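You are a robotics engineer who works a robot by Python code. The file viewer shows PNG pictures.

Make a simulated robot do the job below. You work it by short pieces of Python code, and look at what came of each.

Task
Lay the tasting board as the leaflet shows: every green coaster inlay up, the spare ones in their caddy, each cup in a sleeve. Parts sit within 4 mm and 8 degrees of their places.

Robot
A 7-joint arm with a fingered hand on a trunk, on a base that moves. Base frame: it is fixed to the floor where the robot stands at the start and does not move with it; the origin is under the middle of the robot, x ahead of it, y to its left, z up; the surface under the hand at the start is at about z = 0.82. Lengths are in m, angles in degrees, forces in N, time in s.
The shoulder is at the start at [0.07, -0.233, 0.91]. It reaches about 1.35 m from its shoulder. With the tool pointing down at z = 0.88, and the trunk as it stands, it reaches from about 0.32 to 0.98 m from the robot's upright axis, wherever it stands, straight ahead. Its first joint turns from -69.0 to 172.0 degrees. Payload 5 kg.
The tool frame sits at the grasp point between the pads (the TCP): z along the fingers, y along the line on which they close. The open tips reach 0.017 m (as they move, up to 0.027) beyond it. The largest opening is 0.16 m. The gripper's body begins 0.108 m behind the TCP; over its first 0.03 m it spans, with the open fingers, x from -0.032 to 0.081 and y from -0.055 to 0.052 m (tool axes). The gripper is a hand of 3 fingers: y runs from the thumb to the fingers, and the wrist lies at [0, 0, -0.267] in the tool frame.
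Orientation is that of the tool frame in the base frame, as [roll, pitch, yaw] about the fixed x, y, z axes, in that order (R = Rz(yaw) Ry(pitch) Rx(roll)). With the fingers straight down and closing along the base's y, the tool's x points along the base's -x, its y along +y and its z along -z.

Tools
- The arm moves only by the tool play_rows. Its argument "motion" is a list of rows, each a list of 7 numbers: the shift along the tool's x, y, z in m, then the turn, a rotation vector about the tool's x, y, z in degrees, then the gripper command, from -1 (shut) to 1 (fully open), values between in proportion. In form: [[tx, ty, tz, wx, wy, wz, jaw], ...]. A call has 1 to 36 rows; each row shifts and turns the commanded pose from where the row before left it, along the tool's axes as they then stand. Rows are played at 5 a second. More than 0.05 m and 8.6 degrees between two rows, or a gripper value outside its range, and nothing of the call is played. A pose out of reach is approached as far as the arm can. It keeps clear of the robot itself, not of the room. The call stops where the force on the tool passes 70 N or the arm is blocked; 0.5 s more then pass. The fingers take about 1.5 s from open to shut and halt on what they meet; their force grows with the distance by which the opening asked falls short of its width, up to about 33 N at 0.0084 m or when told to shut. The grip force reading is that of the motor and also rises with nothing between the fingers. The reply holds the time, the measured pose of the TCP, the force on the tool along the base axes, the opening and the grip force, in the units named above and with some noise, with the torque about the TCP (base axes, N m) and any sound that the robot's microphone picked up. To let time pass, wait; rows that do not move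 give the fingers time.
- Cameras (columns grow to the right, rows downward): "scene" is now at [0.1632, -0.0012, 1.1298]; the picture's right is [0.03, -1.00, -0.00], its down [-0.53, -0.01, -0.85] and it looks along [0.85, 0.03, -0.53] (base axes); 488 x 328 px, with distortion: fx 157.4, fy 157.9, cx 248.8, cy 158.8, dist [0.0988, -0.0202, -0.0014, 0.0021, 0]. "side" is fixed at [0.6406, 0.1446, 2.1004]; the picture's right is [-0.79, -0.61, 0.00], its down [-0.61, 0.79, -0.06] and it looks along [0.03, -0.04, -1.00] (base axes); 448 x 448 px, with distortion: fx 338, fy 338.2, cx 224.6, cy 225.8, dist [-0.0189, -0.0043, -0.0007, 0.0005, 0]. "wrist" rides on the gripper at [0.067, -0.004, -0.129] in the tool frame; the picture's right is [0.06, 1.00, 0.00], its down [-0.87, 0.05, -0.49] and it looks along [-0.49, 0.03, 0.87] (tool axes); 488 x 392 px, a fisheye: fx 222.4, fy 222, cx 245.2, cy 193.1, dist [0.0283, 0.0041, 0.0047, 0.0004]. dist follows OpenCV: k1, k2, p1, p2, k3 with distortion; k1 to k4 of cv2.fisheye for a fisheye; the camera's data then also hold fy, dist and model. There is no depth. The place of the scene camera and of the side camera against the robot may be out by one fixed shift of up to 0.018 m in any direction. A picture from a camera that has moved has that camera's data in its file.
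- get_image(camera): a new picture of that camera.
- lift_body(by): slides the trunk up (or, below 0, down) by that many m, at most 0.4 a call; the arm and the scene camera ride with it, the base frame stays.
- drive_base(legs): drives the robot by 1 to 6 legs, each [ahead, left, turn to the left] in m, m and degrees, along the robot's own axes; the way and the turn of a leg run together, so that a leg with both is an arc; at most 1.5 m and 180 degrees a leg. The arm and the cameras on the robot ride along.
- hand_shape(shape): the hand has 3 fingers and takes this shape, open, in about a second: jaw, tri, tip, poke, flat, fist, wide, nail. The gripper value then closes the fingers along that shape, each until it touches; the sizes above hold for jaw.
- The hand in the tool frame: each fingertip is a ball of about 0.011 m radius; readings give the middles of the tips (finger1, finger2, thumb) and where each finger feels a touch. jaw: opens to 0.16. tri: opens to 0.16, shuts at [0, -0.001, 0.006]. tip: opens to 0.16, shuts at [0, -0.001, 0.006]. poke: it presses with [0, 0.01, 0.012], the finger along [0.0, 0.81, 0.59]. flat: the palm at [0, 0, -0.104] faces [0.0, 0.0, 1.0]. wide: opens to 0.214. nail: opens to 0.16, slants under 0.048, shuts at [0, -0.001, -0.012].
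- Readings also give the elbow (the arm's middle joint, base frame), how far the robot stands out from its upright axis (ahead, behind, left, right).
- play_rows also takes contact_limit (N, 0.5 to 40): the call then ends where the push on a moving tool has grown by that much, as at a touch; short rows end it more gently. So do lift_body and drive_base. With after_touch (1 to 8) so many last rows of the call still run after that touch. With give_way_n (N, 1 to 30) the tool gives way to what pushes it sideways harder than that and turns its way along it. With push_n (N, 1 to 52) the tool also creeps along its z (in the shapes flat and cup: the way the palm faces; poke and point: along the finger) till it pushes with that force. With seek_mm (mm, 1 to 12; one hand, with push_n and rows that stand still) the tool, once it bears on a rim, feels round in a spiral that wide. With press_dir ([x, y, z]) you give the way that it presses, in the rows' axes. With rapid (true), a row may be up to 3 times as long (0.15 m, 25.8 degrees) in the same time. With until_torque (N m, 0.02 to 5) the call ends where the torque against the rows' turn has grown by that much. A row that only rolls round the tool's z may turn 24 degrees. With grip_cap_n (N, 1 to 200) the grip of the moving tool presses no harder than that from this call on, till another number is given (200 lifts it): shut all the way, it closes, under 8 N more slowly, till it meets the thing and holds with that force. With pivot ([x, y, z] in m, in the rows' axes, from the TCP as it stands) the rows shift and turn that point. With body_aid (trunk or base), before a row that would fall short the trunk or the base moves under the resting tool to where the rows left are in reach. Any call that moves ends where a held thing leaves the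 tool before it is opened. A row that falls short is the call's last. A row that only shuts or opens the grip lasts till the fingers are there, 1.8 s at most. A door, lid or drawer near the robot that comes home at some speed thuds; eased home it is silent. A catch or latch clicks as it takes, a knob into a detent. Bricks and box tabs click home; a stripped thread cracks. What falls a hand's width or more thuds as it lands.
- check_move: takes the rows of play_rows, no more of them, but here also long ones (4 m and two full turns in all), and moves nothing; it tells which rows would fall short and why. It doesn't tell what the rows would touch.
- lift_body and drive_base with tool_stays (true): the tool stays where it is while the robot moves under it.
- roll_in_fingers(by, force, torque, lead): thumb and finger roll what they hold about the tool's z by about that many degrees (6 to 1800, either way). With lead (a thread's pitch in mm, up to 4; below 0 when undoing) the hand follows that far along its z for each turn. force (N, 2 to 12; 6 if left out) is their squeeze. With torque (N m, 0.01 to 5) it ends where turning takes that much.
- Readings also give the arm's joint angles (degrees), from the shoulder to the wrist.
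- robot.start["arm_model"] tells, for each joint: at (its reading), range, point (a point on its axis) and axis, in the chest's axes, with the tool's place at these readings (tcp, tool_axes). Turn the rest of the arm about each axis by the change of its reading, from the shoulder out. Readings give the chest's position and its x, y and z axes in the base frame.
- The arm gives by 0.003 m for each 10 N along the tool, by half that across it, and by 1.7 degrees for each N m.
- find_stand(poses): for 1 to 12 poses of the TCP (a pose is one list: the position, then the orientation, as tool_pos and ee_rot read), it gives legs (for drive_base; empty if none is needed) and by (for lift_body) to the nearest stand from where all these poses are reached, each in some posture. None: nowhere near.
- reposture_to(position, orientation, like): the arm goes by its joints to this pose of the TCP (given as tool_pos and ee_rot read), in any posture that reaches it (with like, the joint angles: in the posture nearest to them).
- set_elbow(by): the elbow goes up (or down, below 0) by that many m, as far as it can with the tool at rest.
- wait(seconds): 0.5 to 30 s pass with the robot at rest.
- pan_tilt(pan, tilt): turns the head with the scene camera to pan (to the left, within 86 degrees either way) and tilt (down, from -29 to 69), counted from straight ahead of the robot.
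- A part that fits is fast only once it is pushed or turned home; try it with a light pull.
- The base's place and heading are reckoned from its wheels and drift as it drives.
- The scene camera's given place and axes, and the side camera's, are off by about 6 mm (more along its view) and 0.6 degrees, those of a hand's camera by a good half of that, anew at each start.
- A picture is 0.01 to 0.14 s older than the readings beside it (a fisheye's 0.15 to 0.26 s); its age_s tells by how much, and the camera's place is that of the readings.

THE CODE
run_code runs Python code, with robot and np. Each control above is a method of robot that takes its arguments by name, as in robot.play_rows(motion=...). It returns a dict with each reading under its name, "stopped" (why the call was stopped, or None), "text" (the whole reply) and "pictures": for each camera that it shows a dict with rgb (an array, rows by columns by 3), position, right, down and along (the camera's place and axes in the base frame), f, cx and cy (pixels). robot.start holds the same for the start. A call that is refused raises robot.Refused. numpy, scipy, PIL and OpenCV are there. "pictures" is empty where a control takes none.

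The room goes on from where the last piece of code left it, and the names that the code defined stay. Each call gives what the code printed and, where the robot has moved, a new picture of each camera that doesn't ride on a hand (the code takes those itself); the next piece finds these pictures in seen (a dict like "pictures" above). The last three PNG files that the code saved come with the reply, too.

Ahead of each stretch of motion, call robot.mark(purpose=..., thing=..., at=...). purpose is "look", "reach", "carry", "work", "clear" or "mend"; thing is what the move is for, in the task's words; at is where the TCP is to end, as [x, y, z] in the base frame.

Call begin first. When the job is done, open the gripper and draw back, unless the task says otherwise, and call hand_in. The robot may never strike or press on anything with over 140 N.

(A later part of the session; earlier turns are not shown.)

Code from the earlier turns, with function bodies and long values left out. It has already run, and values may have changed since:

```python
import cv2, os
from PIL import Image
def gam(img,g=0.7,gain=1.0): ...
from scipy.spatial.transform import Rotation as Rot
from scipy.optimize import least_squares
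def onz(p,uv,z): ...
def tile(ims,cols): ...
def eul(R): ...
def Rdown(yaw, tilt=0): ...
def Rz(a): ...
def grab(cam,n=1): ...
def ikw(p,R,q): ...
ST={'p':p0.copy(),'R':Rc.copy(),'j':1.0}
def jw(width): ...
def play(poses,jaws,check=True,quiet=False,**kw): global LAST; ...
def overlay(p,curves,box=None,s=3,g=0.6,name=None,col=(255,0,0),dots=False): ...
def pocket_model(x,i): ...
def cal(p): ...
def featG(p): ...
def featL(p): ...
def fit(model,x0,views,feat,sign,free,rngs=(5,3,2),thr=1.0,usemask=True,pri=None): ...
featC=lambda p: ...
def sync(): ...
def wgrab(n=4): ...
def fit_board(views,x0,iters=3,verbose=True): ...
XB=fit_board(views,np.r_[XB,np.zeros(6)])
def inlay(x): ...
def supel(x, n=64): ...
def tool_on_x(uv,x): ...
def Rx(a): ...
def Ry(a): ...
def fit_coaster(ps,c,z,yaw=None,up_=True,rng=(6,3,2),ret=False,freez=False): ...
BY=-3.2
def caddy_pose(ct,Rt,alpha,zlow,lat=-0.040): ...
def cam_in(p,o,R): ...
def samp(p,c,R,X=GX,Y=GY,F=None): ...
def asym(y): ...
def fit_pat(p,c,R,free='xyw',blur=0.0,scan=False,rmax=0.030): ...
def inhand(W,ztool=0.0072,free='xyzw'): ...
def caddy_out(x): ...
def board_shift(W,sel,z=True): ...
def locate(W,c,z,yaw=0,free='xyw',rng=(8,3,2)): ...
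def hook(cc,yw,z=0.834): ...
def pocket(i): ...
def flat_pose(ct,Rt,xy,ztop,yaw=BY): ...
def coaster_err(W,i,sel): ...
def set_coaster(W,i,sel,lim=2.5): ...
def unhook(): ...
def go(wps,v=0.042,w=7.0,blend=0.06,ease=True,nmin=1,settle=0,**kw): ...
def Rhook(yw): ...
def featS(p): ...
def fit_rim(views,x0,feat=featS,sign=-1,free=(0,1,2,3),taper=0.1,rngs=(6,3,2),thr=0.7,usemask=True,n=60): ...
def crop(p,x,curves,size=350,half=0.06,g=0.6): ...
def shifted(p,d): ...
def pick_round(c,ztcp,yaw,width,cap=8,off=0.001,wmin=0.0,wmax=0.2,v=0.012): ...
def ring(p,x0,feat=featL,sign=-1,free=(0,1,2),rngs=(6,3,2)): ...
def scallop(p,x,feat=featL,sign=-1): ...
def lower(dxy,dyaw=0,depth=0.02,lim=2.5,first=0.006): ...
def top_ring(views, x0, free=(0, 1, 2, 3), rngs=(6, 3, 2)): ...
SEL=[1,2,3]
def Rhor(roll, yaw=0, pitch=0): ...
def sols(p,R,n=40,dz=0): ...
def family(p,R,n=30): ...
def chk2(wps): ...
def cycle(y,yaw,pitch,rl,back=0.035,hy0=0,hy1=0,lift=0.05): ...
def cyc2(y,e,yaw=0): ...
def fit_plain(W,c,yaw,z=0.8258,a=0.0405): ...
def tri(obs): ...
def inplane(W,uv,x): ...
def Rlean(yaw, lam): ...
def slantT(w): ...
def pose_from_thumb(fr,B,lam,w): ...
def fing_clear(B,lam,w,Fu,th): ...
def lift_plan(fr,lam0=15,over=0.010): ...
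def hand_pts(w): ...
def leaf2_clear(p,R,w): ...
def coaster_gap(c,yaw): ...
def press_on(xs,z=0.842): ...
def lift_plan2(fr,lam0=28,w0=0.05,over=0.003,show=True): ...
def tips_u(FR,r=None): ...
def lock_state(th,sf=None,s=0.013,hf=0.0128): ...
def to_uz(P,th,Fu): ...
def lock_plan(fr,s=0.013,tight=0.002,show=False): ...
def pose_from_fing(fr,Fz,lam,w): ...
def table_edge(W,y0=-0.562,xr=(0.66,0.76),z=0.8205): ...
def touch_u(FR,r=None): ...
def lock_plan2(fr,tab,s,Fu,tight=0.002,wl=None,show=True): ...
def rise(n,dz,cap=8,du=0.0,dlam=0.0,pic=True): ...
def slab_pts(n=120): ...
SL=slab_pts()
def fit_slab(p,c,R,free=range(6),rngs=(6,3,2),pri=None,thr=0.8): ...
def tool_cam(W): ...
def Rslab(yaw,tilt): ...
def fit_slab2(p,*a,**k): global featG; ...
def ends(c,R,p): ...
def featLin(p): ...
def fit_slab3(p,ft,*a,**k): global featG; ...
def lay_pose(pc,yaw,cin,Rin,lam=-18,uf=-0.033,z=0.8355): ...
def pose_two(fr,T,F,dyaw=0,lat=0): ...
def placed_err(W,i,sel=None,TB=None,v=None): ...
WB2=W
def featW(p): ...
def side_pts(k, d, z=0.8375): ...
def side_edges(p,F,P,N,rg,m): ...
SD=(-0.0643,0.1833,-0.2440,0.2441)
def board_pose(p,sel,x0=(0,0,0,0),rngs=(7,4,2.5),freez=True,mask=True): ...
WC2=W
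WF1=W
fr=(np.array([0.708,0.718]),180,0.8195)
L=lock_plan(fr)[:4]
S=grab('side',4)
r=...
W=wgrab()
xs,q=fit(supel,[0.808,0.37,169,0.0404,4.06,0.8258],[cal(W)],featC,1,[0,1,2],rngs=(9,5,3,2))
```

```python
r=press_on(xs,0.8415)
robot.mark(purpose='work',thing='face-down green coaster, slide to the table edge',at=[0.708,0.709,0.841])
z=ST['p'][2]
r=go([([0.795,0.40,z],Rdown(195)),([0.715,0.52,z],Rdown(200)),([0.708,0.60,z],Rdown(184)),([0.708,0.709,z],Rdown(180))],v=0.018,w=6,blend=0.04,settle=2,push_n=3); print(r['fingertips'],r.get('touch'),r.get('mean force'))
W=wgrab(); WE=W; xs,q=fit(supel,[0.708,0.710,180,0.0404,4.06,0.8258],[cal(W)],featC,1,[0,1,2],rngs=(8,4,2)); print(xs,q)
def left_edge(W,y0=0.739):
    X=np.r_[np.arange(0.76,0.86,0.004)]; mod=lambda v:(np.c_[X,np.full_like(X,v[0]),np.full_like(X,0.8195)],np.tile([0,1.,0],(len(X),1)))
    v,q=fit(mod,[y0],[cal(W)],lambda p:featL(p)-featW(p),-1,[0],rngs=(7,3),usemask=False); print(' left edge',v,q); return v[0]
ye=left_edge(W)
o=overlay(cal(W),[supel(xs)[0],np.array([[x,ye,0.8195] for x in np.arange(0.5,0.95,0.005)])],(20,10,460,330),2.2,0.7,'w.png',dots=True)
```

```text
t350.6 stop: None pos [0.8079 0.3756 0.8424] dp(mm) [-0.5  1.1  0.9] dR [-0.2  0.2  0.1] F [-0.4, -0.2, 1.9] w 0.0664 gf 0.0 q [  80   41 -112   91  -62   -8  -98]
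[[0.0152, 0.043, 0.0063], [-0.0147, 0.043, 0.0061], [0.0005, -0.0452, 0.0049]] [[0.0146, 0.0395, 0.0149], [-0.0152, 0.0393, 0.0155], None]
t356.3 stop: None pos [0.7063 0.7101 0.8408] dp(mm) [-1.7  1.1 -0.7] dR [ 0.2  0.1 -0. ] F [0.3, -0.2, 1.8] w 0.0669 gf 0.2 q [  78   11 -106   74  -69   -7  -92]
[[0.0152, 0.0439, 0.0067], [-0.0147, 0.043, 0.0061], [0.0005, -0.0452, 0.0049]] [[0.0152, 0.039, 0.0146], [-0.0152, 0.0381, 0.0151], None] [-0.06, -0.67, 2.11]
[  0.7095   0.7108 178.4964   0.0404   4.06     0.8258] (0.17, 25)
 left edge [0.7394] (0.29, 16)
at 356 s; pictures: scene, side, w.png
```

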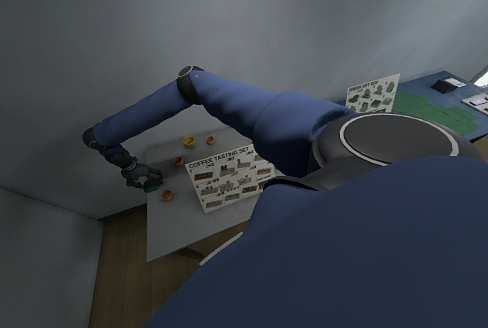

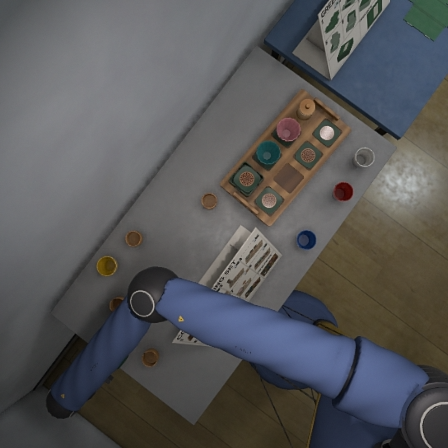

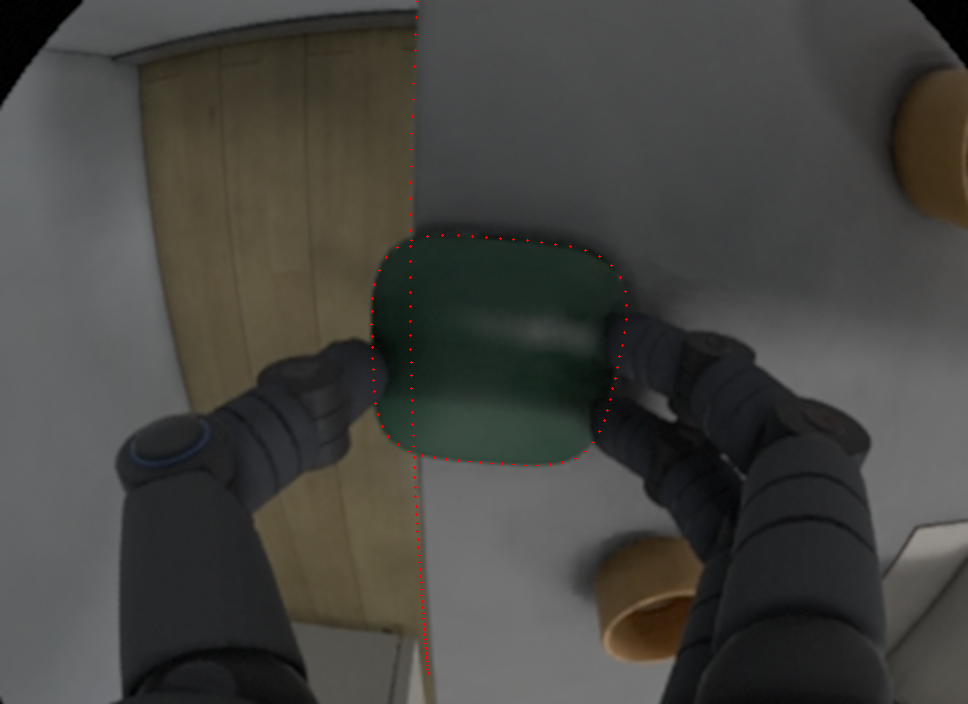

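```python
FR=(xs[:2].copy(),xs[2],0.8195); U=Rz(FR[1])@[0,1,0]; LP=lock_plan(FR)
robot.mark(purpose='reach',thing='face-down green coaster, its overhanging edge',at=list(np.round(LP[0][0],4)))
sync(); r=play([(ST['p']+[0,0,0.0055],ST['R'])],[jw(0.072)],check=False); sync()
pre=[pose_from_fing(FR,(u,h),l,w)+(jw(w),) for u,h,l,w in [(0.050,0.021,4,0.085),(0.0525,0.020,9,0.089),(0.0525,0.018,13.5,0.089),(0.0525,0.0155,16.5,0.089),(0.0525,0.015,16.7,0.089),(0.0525,0.015,16.7,0.089)]]
r=play([(a,b) for a,b,c in pre],[c for a,b,c in pre]); print(r['fingertips'],r.get('touch')); tips_u(FR)
W=wgrab(); xs1,q=fit(supel,xs,[cal(W)],featC,1,[0,1,2],rngs=(6,4,2)); print(xs1,q); ye=left_edge(W)
o=overlay(cal(W),[supel(xs1)[0],np.array([[x,ye,0.8195] for x in np.arange(0.5,0.95,0.005)])],(100,60,400,300),3,0.6,'w.png',dots=True)
```

```text
t356.8 stop: None pos [0.7079 0.7098 0.8458] dp(mm) [ 1.6 -0.3 -0.5] dR [ 0.1  0.  -0. ] F [0.1, -0.2, -0.3] w 0.0719 gf 0.0 q [  78   11 -106   74  -69   -7  -92]
t358.4 stop: None pos [0.7094 0.7127 0.8255] dp(mm) [-0.2  0.8  0.8] dR [0.1 0.1 0.1] F [-0.4, 0.3, 0.2] w 0.0881 gf 0.1 q [  80   -5 -121   55  -76    8  -91]
[[0.0146, 0.0544, 0.0062], [-0.0148, 0.0546, 0.0057], [-0.0001, -0.0564, 0.0049]] None
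 u,z,lat [ 52.   15.6 -14.5]
 u,z,lat [52.1 16.2 14.9]
 u,z,lat [-54.6 -14.8   0.4]
[  0.7098   0.7107 179.1739   0.0404   4.06     0.8258] (0.18, 15)
 left edge [0.7406] (0.22, 15)
at 358 s; pictures: scene, side, w.png
```

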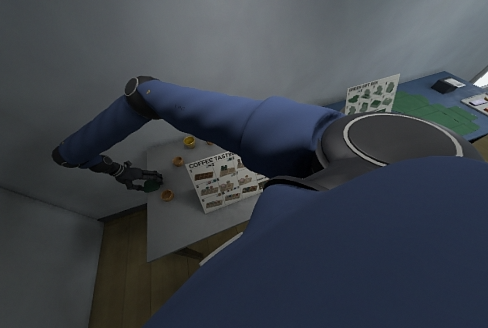

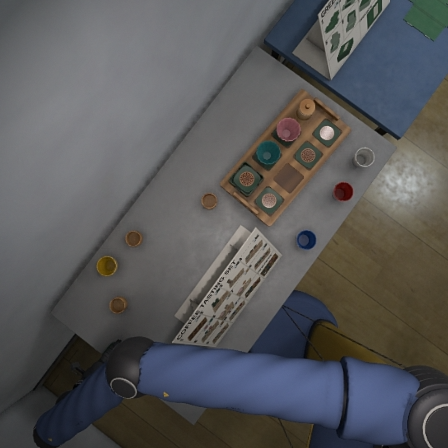

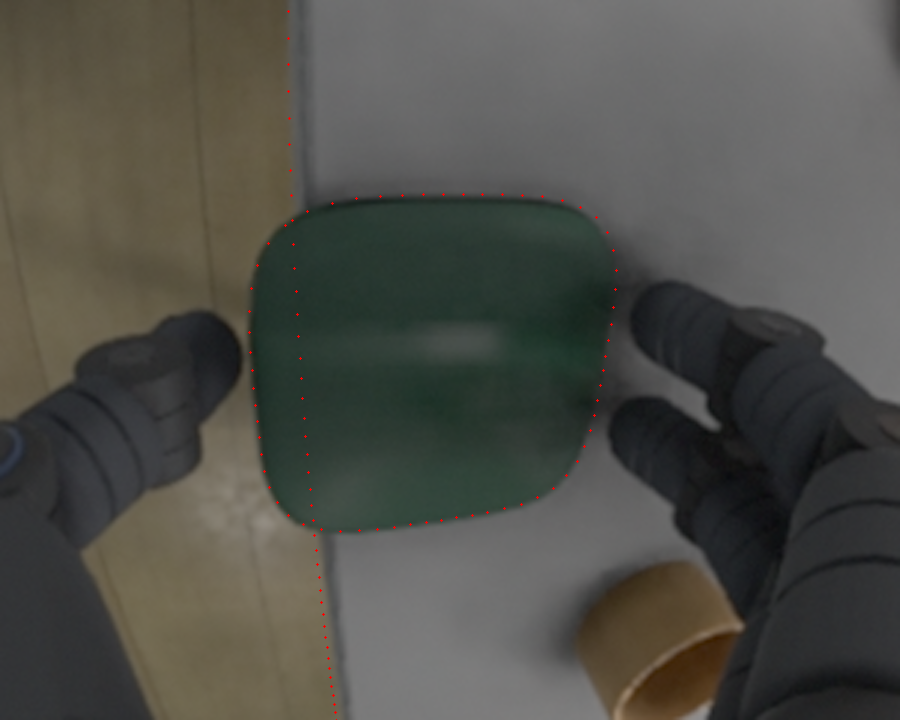

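```python
FR=(xs1[:2]*0.5+xs[:2]*0.5,178.8,0.8195); U=Rz(FR[1])@[0,1,0]; LP=lock_plan(FR); sync()
rows=[pose_from_fing(FR,(u,h),l,w)+(jw(w),) for u,h,l,w in [(0.0505,0.0138,17.2,0.084),(0.048,0.0132,17.6,0.079)]]+[LP[0]]*3
r=play([(a,b) for a,b,c in rows],[c for a,b,c in rows],grip_cap_n=3); print(r['fingertips'],r.get('touch'),r.get('mean force')); tips_u(FR); touch_u(FR)
```

```text
t359.8 stop: None pos [0.7101 0.7111 0.8228] dp(mm) [ 0.4 -0.   0.3] dR [-0.2  0.1 -0.1] F [-0.7, -0.4, 2.8] w 0.075 gf 0.1 q [  80   -7 -123   53  -76   10  -92]
[[0.0149, 0.0495, 0.0068], [-0.0154, 0.0483, 0.0056], [-0.0005, -0.0483, 0.0042]] [[0.0155, 0.049, 0.0175], [-0.014, 0.0452, 0.0144], [-0.0007, -0.0408, -0.0107]] [-0.56, -0.34, 0.87]
 u,z,lat [ 48.8  12.1 -15.3]
 u,z,lat [47.3 12.9 15. ]
 u,z,lat [-45.  -15.6   0. ]
 touch u,z,lat [ 51.6   1.8 -15.8]
 touch u,z,lat [47.   3.6 13.6]
 touch u,z,lat [-42.5   0.9   0.2]
at 360 s; pictures: scene, side
```

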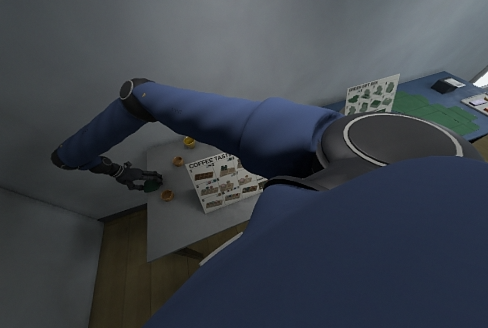

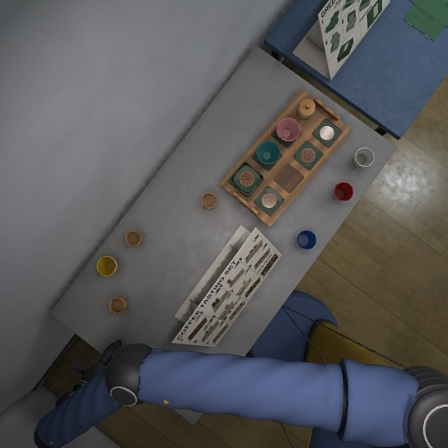

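```python
robot.mark(purpose='work',thing='face-down green coaster, tip it up',at=list(np.round(LP[3][0]+0.03*U+[0,0,0.022],4)))
dz=np.array([0,0,0.0012]); j0=LP[0][2]
seq=[(LP[1][0]+dz,LP[1][1],j0),(LP[2][0]+dz,LP[2][1],j0),(LP[3][0]+dz+0.001*U,LP[3][1],LP[3][2])]
seq+=[pose_from_fing(FR,(0.049+d,0.0143),-1.5,0.0736)+(LP[3][2],) for d in (0.006,0.014,0.022,0.028,0.030)]
r=play([(a,b) for a,b,c in seq],[c for a,b,c in seq]); print(r['fingertips'],r.get('touch')); tips_u(FR); touch_u(FR)
W=wgrab(); Image.fromarray(gam(cv2.resize(W['f32'][60:300,100:400],None,fx=3,fy=3,interpolation=cv2.INTER_CUBIC).clip(0,255),0.6)).save('w.png')
```

```text
t362.3 stop: None pos [0.7086 0.6765 0.8407] dp(mm) [-0.4 -1.6 -0.3] dR [-0.3 -0.1 -0. ] F [0.0, 0.3, 0.6] w 0.0688 gf 0.9 q [  83   12 -116   80  -60   -3  -86]
[[0.0155, 0.0454, 0.0068], [-0.0156, 0.0445, 0.006], [0.0003, -0.0469, 0.005]] [[0.0154, 0.0382, 0.0126], [-0.0141, 0.0381, 0.0139], [0.0004, -0.0402, -0.011]]
 u,z,lat [ 79.5  13.5 -15.2]
 u,z,lat [78.6 14.2 15.9]
 u,z,lat [-12.8  17.2   0. ]
 touch u,z,lat [ 72.2   7.8 -15.1]
 touch u,z,lat [72.   6.5 14.4]
 touch u,z,lat [-5.7 33.  -0. ]
at 362 s; pictures: scene, side, w.png
```

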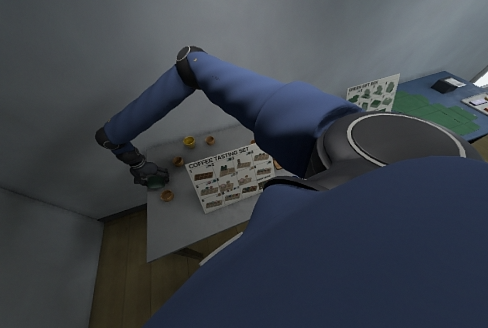

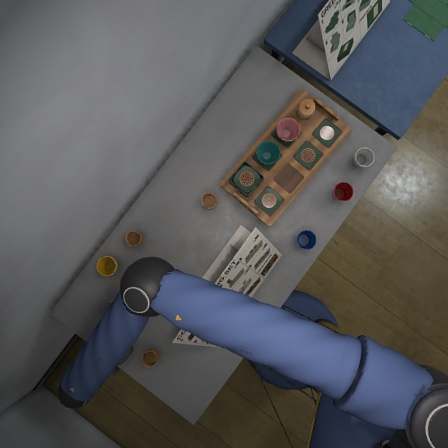

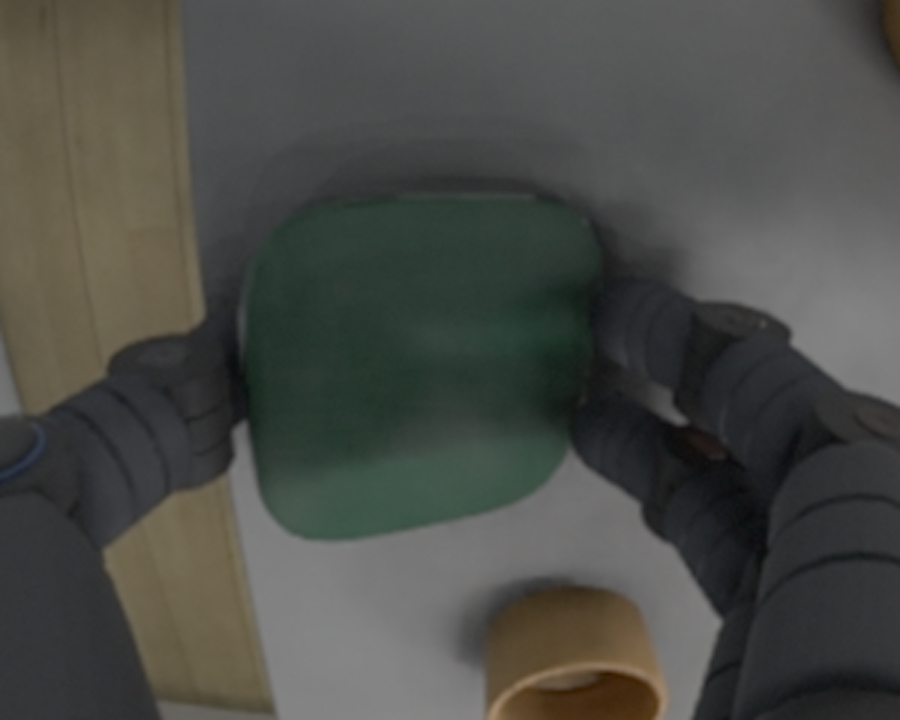

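```python
p=ST['p'].copy(); R=ST['R']
ps=[(p,R)]*4+[(p+[0,0,0.0008*(k+1)],R) for k in range(10)]
r=play(ps,[jw(0.045)]*4+[-1]*10,check=False,grip_cap_n=8); print(r['fingertips'],r.get('touch')); tips_u(FR); touch_u(FR)
W=wgrab(); WT5=W; Image.fromarray(gam(cv2.resize(W['f32'][60:300,100:400],None,fx=3,fy=3,interpolation=cv2.INTER_CUBIC).clip(0,255),0.6)).save('w.png')
```

```text
t365.8 stop: None pos [0.7084 0.6768 0.8488] dp(mm) [-0.6 -1.3 -0.2] dR [-0.4 -0.1 -0. ] F [-0.7, -0.1, 3.3] w 0.0496 gf 5.1 q [  83   13 -116   80  -61   -2  -86]
[[0.0147, 0.034, 0.0059], [-0.0149, 0.034, 0.0064], [-0.0005, -0.0345, 0.0035]] [[0.0144, 0.0336, 0.0182], [-0.0158, 0.0336, 0.0185], [0.0, -0.0331, -0.0197]]
 u,z,lat [ 67.8  22.8 -14.2]
 u,z,lat [67.8 22.2 15.4]
 u,z,lat [-0.6 26.5  1. ]
 touch u,z,lat [ 67.2  10.5 -13.9]
 touch u,z,lat [67.2 10.1 16.3]
 touch u,z,lat [ 1.2 49.6  0.6]
at 366 s; pictures: scene, side, w.png
```

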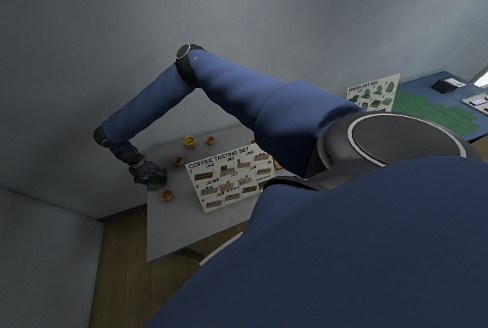

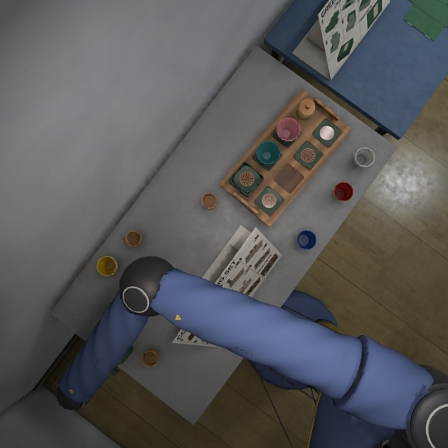

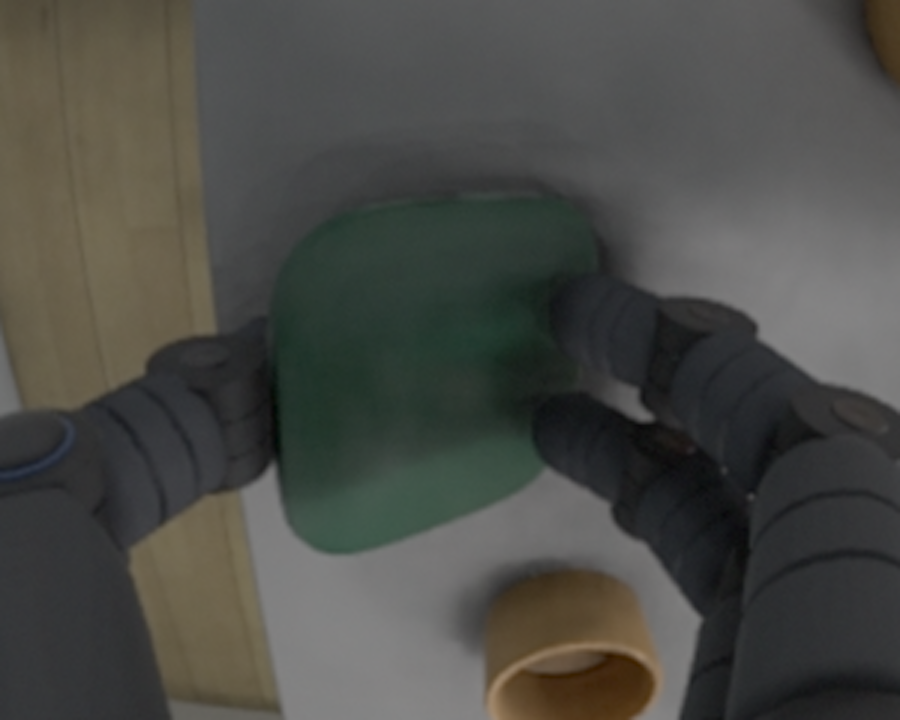

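```python
r=rise(9,0.0007); WT6=wgrab()
```

```text
t368.1 stop: None pos [0.7085 0.6778 0.8538] dp(mm) [-0.5 -0.3 -1.5] dR [-0.4 -0.1 -0. ] F [-0.6, -1.1, 2.0] w 0.0387 gf 5.1 q [  84   13 -116   81  -61   -2  -85]
[[0.0145, 0.0284, 0.0056], [-0.0149, 0.0297, 0.0055], [-0.0002, -0.0294, 0.0037]] [[0.0138, 0.0282, 0.0183], [-0.0172, 0.028, 0.0181], [0.0002, -0.0282, -0.0186]]
 u,z,lat [ 61.2  28.2 -14. ]
 u,z,lat [62.5 28.2 15.4]
 u,z,lat [ 3.5 31.2  0.7]
 touch u,z,lat [ 60.8  15.5 -13.4]
 touch u,z,lat [60.6 15.6 17.6]
 touch u,z,lat [ 5.1 53.4  0.3]
at 368 s; pictures: scene, side, w.png
```

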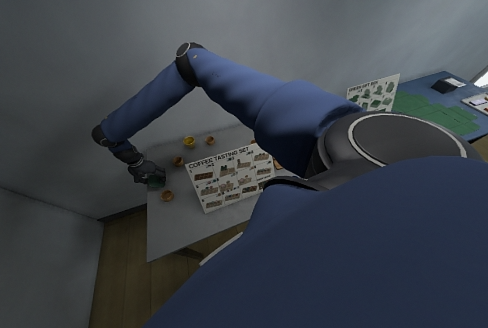

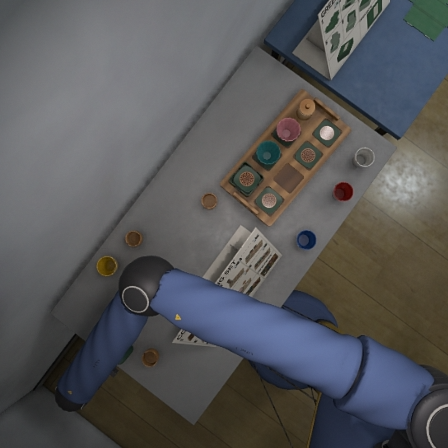

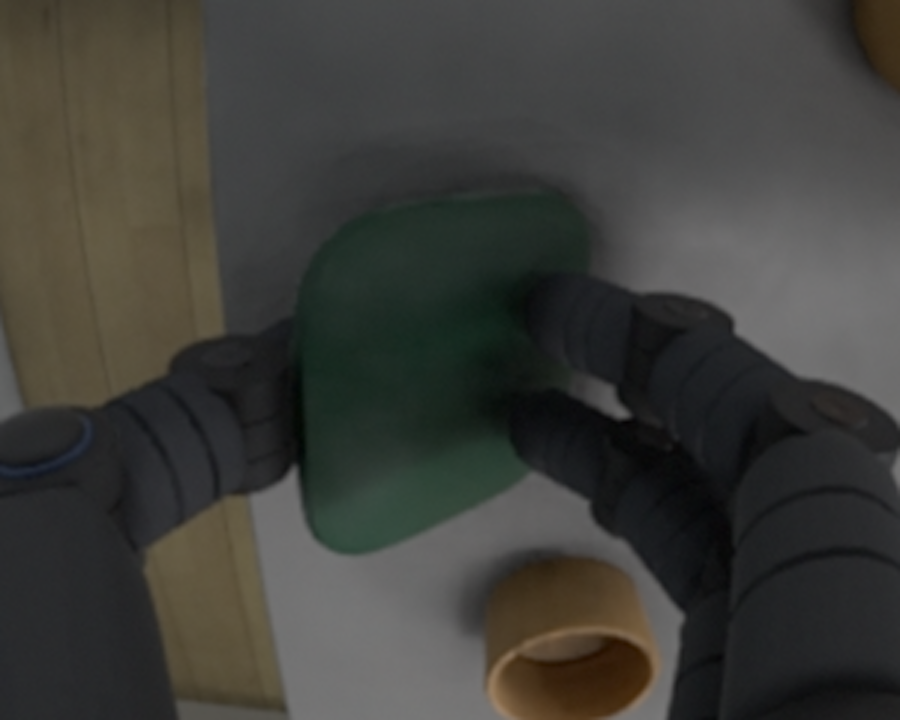

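```python
r=rise(11,0.0008,cap=10); WT7=wgrab()
```

```text
t370.8 stop: None pos [0.7088 0.6772 0.8629] dp(mm) [-0.2 -0.9 -1.2] dR [-0.3 -0.1 -0. ] F [-0.1, -0.2, 1.2] w 0.0165 gf 9.8 q [  84   13 -116   82  -62   -2  -85]
[[0.0155, 0.0148, 0.0049], [-0.0146, 0.0151, 0.0052], [0.0, -0.015, 0.0024]] [[0.0154, 0.0073, 0.0089], [-0.0149, 0.007, 0.0096], [-0.0004, -0.0065, -0.002]]
 u,z,lat [ 48.2  38.2 -15.4]
 u,z,lat [48.5 37.9 14.7]
 u,z,lat [18.5 41.3  0.1]
 touch u,z,lat [ 40.6  34.4 -15.3]
 touch u,z,lat [40.3 33.6 15. ]
 touch u,z,lat [27.1 45.5  0.6]
at 371 s; pictures: scene, side, w.png
```

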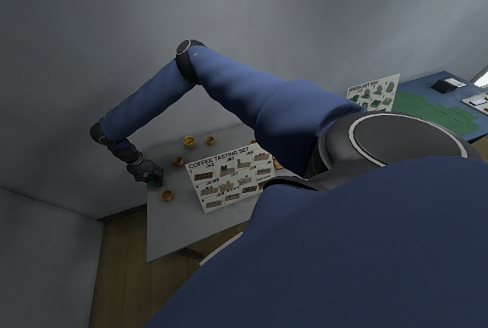

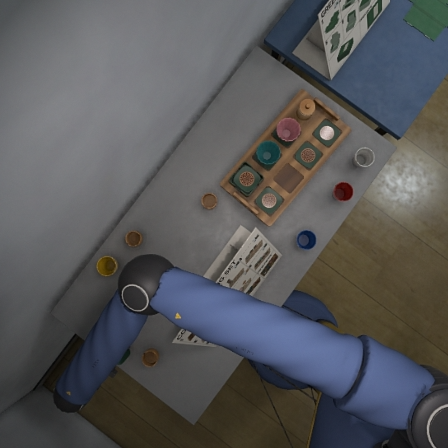

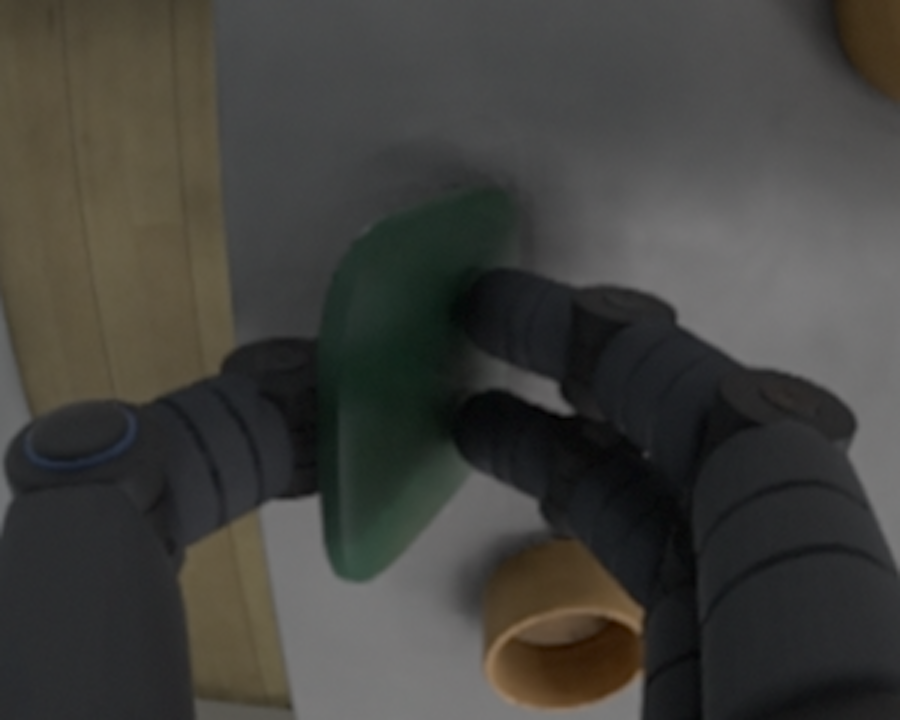

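```python
p7=tool_cam(WT7); pm,Rm=WT7['tool']
pri=lambda cc,RR,xx: np.array([((pm+(cc+SL@RR.T)@Rm.T)[:,2].min()-0.8205)*1e3,(Rm@RR[:,0])[2]*100])
c7,R7=fit_slab3(p7,lambda q:6*featLin(q),np.array([0.0,0.002,0.004]),Rslab(0,-27),rngs=(8,5,3,2),pri=pri); print(c7,np.round(R7,2),'lowest %.4f'%(pm+(c7+SL@R7.T)@Rm.T)[:,2].min())
c7b,R7b=fit_slab2(p7,c7,R7,rngs=(3,2),pri=pri); print(c7b)
a=overlay(p7,[c7+SL@R7.T],(160,100,320,290),4,0.5,dots=True)
r=rise(8,0.0013,cap=10,pic=False); WT8=wgrab(6)
Image.fromarray(tile([a,overlay(tool_cam(WT8),[],(160,100,320,290),4,0.5)],2)).save('w.png')
```

```text
slab [-1.7 -2.6  3.1  0.  -0.1  0.4] med 0.26 n 107
[-0.0017 -0.0006  0.0071] [[ 1.   -0.    0.01]
 [ 0.01  0.45 -0.89]
 [ 0.    0.89  0.45]] lowest 0.8171
 slab [ 0.8 -0.2 -1.   0.   0.8 -0.3] med 0.30 n 105
[-0.0009 -0.0008  0.006 ]
t372.8 stop: None pos [0.7081 0.6782 0.8727] dp(mm) [-0.9  0.1 -1.8] dR [-0.2  0.   0.1] F [0.1, 0.5, 0.2] w 0.0075 gf 9.8 q [  85   13 -115   82  -62   -2  -85]
[[0.0152, 0.0122, 0.0059], [-0.0155, 0.0132, 0.005], [0.0001, -0.0126, 0.0047]] [[0.0149, 0.004, 0.0067], [-0.0153, 0.004, 0.0042], [0.0002, -0.0024, 0.0039]]
 u,z,lat [ 44.6  47.  -14.3]
 u,z,lat [45.7 47.9 16.3]
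 u,z,lat [19.8 48.8  0.8]
 touch u,z,lat [ 36.4  46.4 -14. ]
 touch u,z,lat [36.5 48.9 16.2]
 touch u,z,lat [30.1 49.4  0.7]
at 373 s; pictures: scene, side, w.png
```

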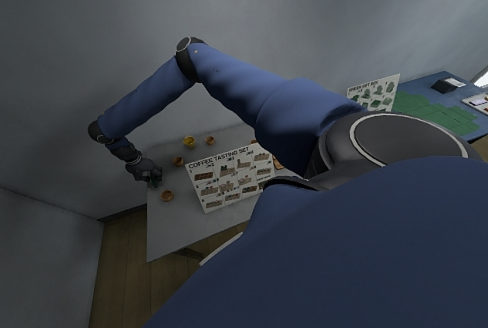

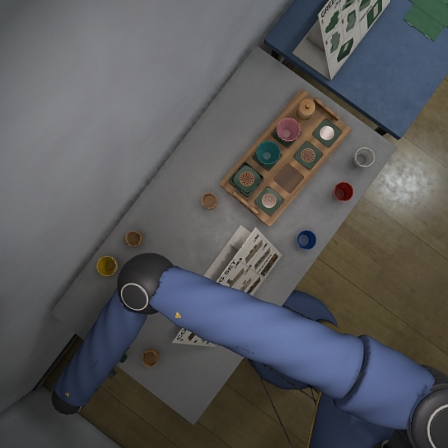

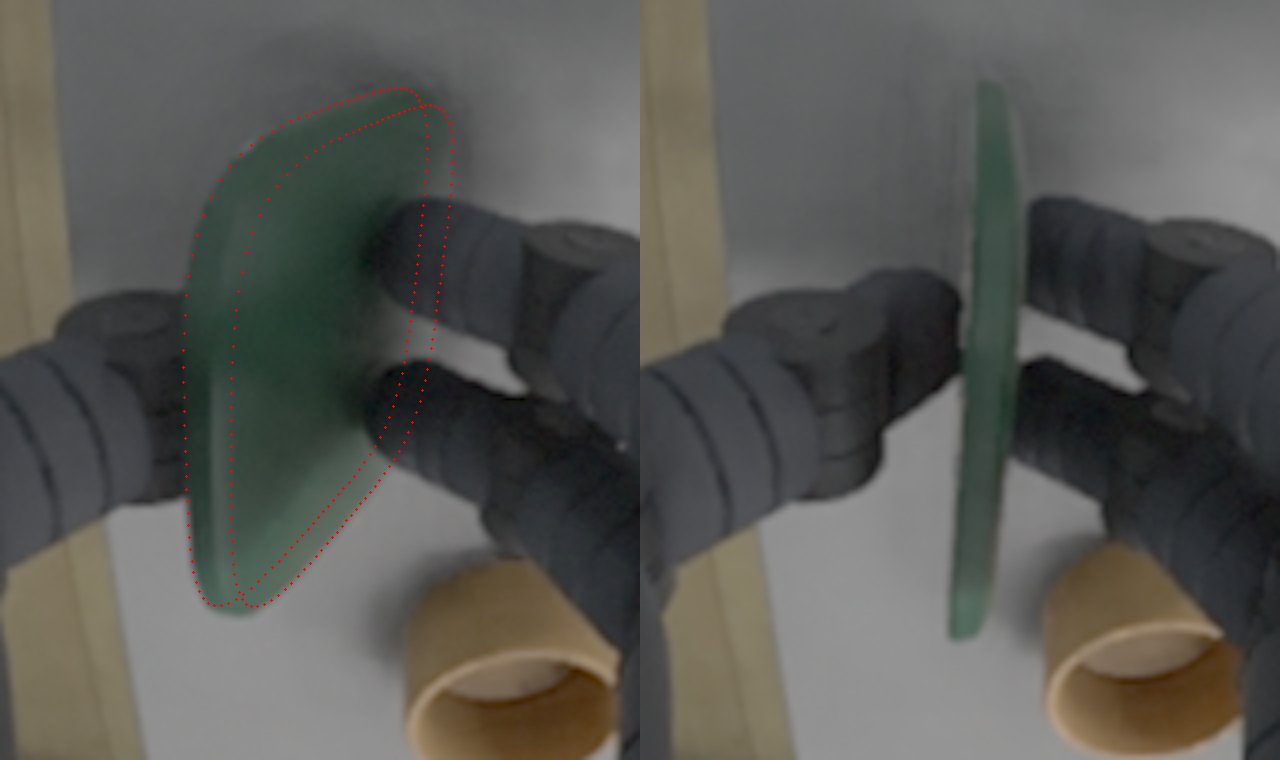

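```python
p8=tool_cam(WT8); R8=Rslab(0,1); c0=np.array([0,0.0008,0.003]); F=featLin(p8)
print([round(float(F[y,245:251].max()),1) for y in range(116,126)],[round(float(F[y,238:244].max()),1) for y in range(254,264)])
so=least_squares(lambda v:np.array(ends(c0+v[0]*R8[:,0]+v[1]*R8[:,1],R8,p8))-[119.8,259.3],[0,0],x_scale=1e-3); c8=c0+so.x[0]*R8[:,0]+so.x[1]*R8[:,1]; print(c8)
Rin=Rslab(0,0.5); cin=np.array([-0.0008,0.0008,0.005])
pl,Rl=lay_pose(pocket(1),BY,cin,Rin,uf=-0.032); print(pl)
robot.mark(purpose='carry',thing='green coaster, to front pocket f2',at=list(np.round(pl,4)))
sync(); p=ST['p'].copy()
r=go([([0.712,0.66,0.95],Rdown(170)),([0.77,0.45,0.965],Rdown(125)),([0.77,0.04,0.97],Rdown(55)),([0.62,-0.17,0.965],Rlean(5,-12)),(pl+[0,0,0.04],Rl),(pl+[0,0,0.012],)],v=0.042,w=7.5,blend=0.06,settle=2); print(r['fingertips'],r.get('touch'))
W=wgrab(); WLy2=W; v,TB=board_pose(cal(W),[1])
pm,Rm=W['tool']
o=overlay(cal(W),[pm+(cin+SL@Rin.T)@Rm.T]+[TB(pocket_model(XB,i)[0]) for i in (0,1,2)]+[TB(side_pts(k,SD[k])[0]) for k in (0,1)],(60,40,440,330),2.6,0.7,'w.png',dots=True)
```

```text
[0.1, 0.2, 0.8, 1.8, 3.4, 4.8, 5.8, 6.2, 5.8, 6.0] [13.7, 13.9, 13.9, 13.1, 11.7, 8.6, 5.1, 2.2, 0.9, 0.0]
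[-0.0019  0.0007  0.006 ]
[ 0.5972 -0.229   0.879 ]
t379.7 stop: None pos [ 0.5968 -0.2306  0.8913] dp(mm) [-0.4 -1.6  0.3] dR [-0.2  0.2 -0.3] F [-1.1, 0.3, 0.4] w 0.0064 gf 10.1 q [  78   96 -115  115  -69  -26   46]
[[0.0154, 0.0116, 0.0063], [-0.0149, 0.0119, 0.0066], [0.0001, -0.0126, 0.0047]] [[0.0152, 0.0025, 0.0067], [-0.0149, 0.0044, 0.0047], [-0.0002, -0.0031, 0.0043]]
 board dx,dy,dyaw,dz [ 0.83 -0.49  0.12  1.33] med 0.16 11 16
at 380 s; pictures: scene, side, w.png
```

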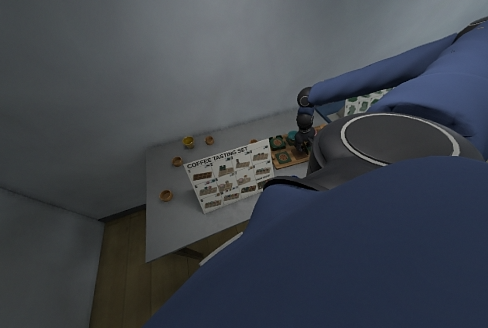

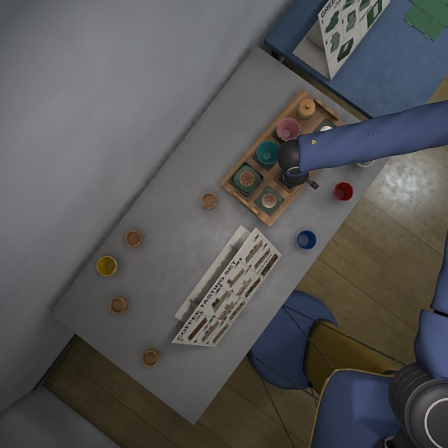

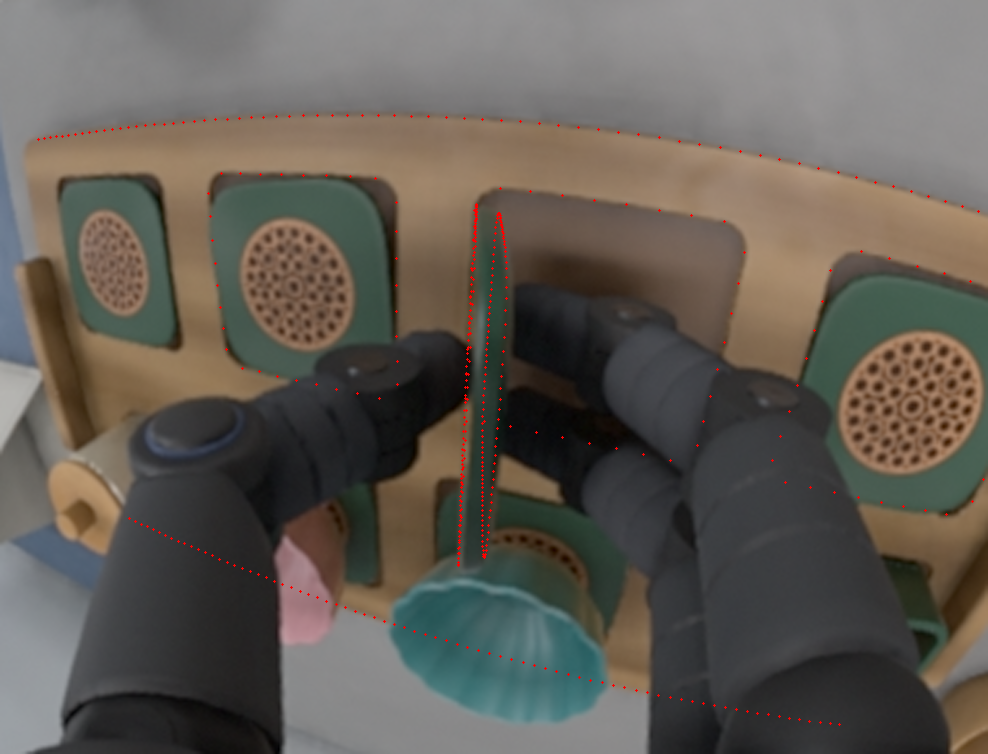

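```python
import inspect
pk=TB(np.r_[pocket(1),0.8375]); yl=BY+v[2]; pl,Rl=lay_pose(pk,yl,cin,Rin,uf=-0.032)
print(pk,yl,pl,eul(Rl))
robot.mark(purpose="carry",thing="green coaster",at=[float(x) for x in pl])
sync(); r=go([(pl+[0,0,0.005],Rl),(pl+[0,0,-0.002],)],v=0.003,blend=0.002,ease=False,contact_limit=1.5)
FL=(pk[:2],yl,0.8372); tips_u(FL); print(r.get('touch'),r.get('mean force'))
W=wgrab(3); from PIL import Image
Image.fromarray(np.uint8(W['rgb'])).resize((976,784),Image.LANCZOS).save('w.png')
```

```text
[ 0.5999 -0.2076  0.8388] -3.075600489408242 [ 0.5979 -0.2296  0.879 ] [-162.5       0.      176.9244]
t381.4 stop: None pos [ 0.5971 -0.2281  0.8787] dp(mm) [-0.8  1.5  1.7] dR [ 0.1 -0.3  0.2] F [0.6, 0.3, 0.2] w 0.0059 gf 10.1 q [  77   96 -116  114  -66  -27   45]
 u,z,lat [-11.5  31.9 -17.1]
 u,z,lat [-11.2  31.7  13.2]
 u,z,lat [-34.   40.8  -1.8]
[[0.0146, 0.0025, 0.0061], [-0.0148, 0.0042, 0.0053], [-0.0002, -0.0029, 0.004]] None
at 381 s; pictures: scene, side, w.png
```

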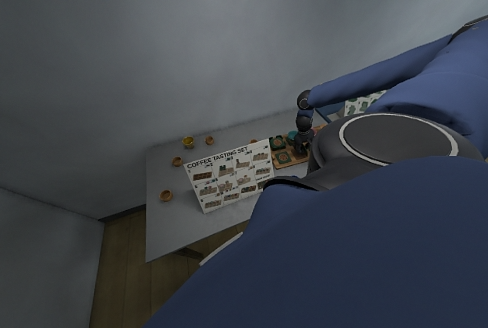

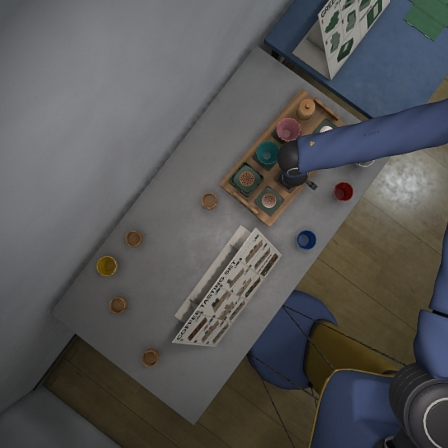

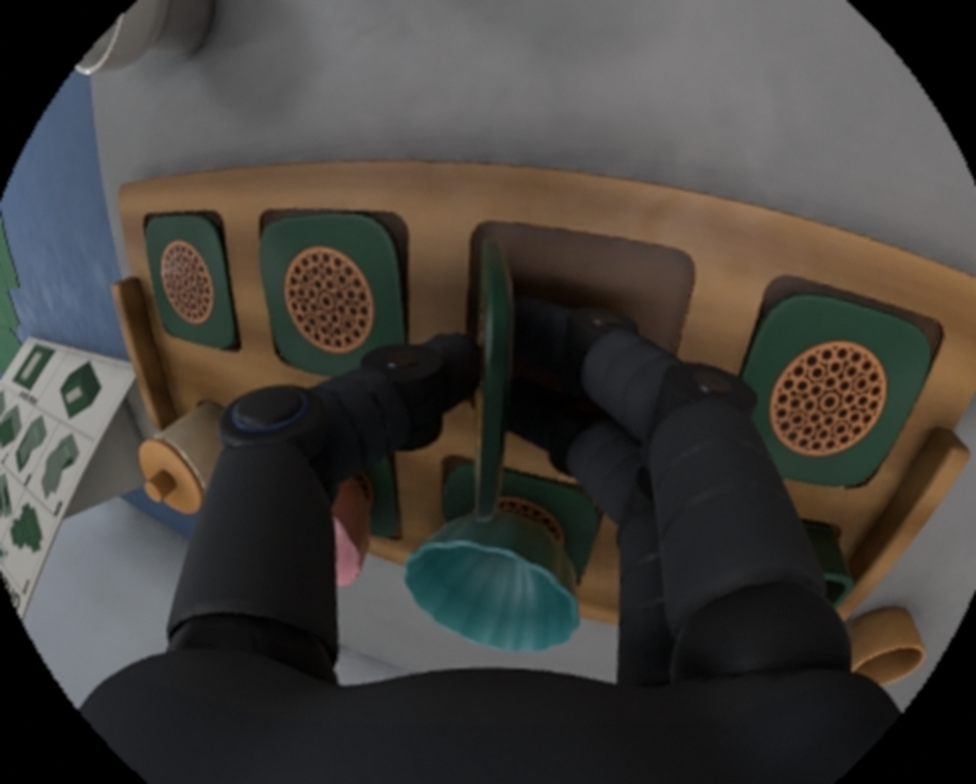

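```python
sync()
seq=[((-40,40),(-6,32)),((-45,32),(-2,25)),((-49,25),(4,18)),((-52,20),(12,14)),((-53,18),(23,13.3)),((-53,18),(32,13.3)),((-53,18),(40,13.3))]
P=[pose_two(FL,T,F,0,-0.001) for T,F in seq]
prev=ST['R']
for p,R,j in P:
    print(np.round(p,4),np.round(eul(R),1),round(float(j),3),np.round(np.degrees(Rot.from_matrix(R@prev.T).magnitude()),1)); prev=R
r=play([(p,R) for p,R,j in P],[float(j) for p,R,j in P])
tips_u(FL); print(r.get('touch'),r['contact_force'])
W=wgrab(3)
Image.fromarray(np.uint8(W['rgb'])).resize((976,784),Image.LANCZOS).save('w.png')
```

```text
[ 0.5978 -0.2285  0.8784] [-166.8    0.   176.9] -0.826 4.2
[ 0.5978 -0.2294  0.871 ] [-170.8    0.   176.9] -0.718 4.0
[ 0.5978 -0.2285  0.864 ] [-172.5    0.   176.9] -0.594 1.7
[ 0.5979 -0.2262  0.8596] [-174.6    0.   176.9] -0.459 2.2
[ 0.5982 -0.2214  0.8583] [-176.5    0.   176.9] -0.311 1.8
[ 0.5984 -0.217   0.8583] [-176.8    0.   176.9] -0.198 0.4
[ 0.5986 -0.213   0.8583] [-177.1    0.   176.9] -0.099 0.3
t383.2 stop: None pos [ 0.5996 -0.2123  0.8598] dp(mm) [1.  0.7 1.5] dR [-0.1 -0.1 -0. ] F [-0.5, -1.0, 0.3] w 0.0713 gf 0.0 q [  80  100 -119  111  -54  -14   34]
 u,z,lat [ 41.4  13.8 -14.3]
 u,z,lat [40.  14.5 15.1]
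 u,z,lat [-53.4  21.   -0.6]
None [-0.5, -1.0, 0.3]
at 383 s; pictures: scene, side, w.png
```

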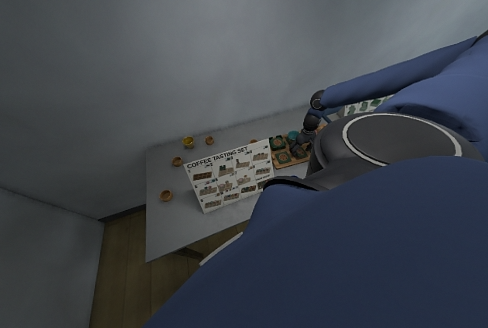

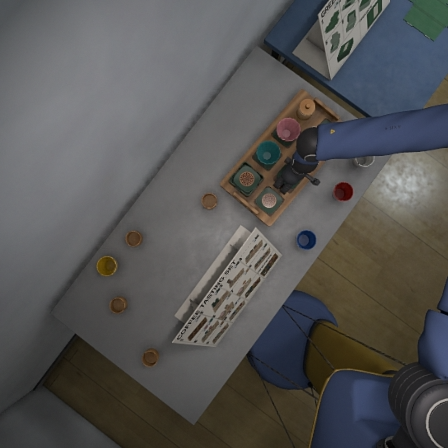

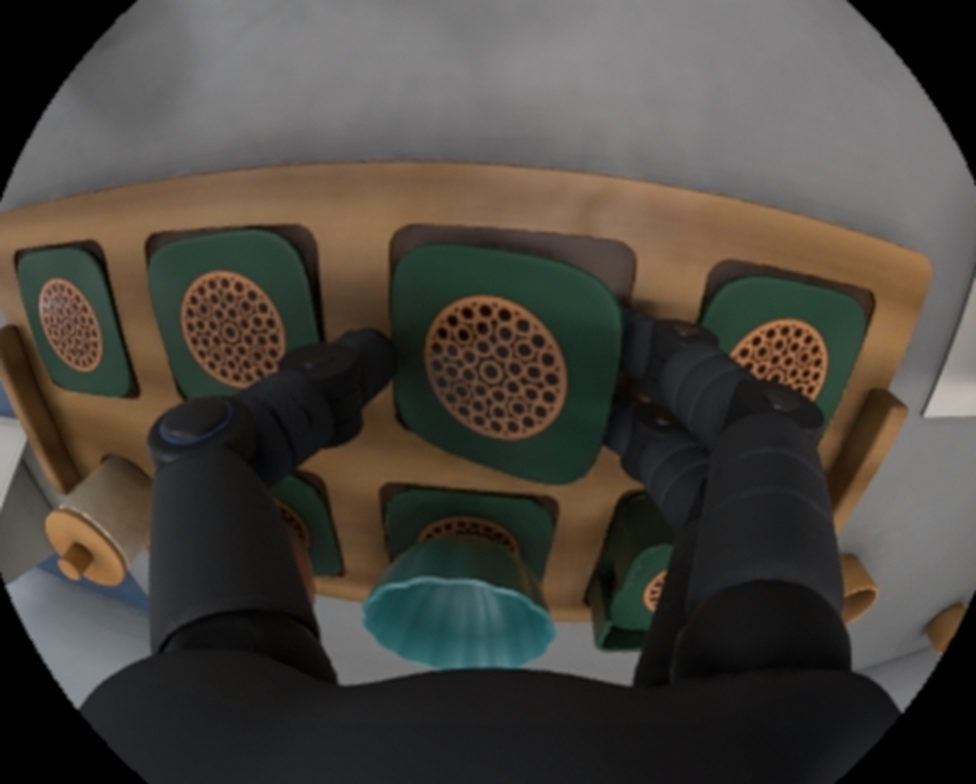

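```python
seq=[((-53,18),(46,13.2)),((-53,18),(51,13.2)),((-54,18),(55,13.2)),((-55,18),(58,13.2))]
P=[pose_two(FL,T,F,0,-0.001) for T,F in seq]
P.append(P[-1])
r=play([(p,R) for p,R,j in P],[float(j) for p,R,j in P])
tips_u(FL); print(r.get('touch'),r['contact_force'], r['text'][-200:])
W=wgrab(4)
Image.fromarray(np.uint8(W['rgb'])).resize((976,784),Image.LANCZOS).save('w.png')
print(SEL)
cc,Rc=placed_err(W,1,[0,2,3])
```

```text
t384.6 stop: None pos [ 0.5992 -0.2042  0.8594] dp(mm) [0.1 0.8 1.1] dR [ 0.2 -0.   0.1] F [-0.1, -1.2, 2.0] w 0.0923 gf 0.1 q [  80  100 -119  111  -53  -14   34]
 u,z,lat [ 63.3  14.5 -16. ]
 u,z,lat [59.3 13.4 14.2]
 u,z,lat [-53.6  20.1  -1. ]
[[0.0147, 0.0623, 0.0181], None, None] [-0.1, -1.2, 2.0] 
stands out: [0.391, 0.28, 0.28, 0.878]
chest position: [0.0025, 0.3228, 1.492]
chest axes: [[0.9091, 0.4166, -0.0011], [-0.4166, 0.9091, 0.0066], [0.0037, -0.0055, 1.0]]
head pan, tilt: [-45.0, 55.0]
[1, 2, 3]
 board dx,dy,dyaw,dz [-0.01  0.91 -0.06 -0.48] med 0.16 4 32
 off mm [ 0.1 -1.4  0. ] yaw 1.8 0.908 | free [ 0.3 -1.4 -0.3] [ 0.4  0.  -1.4] 0.909
at 385 s; pictures: scene, side, w.png
```

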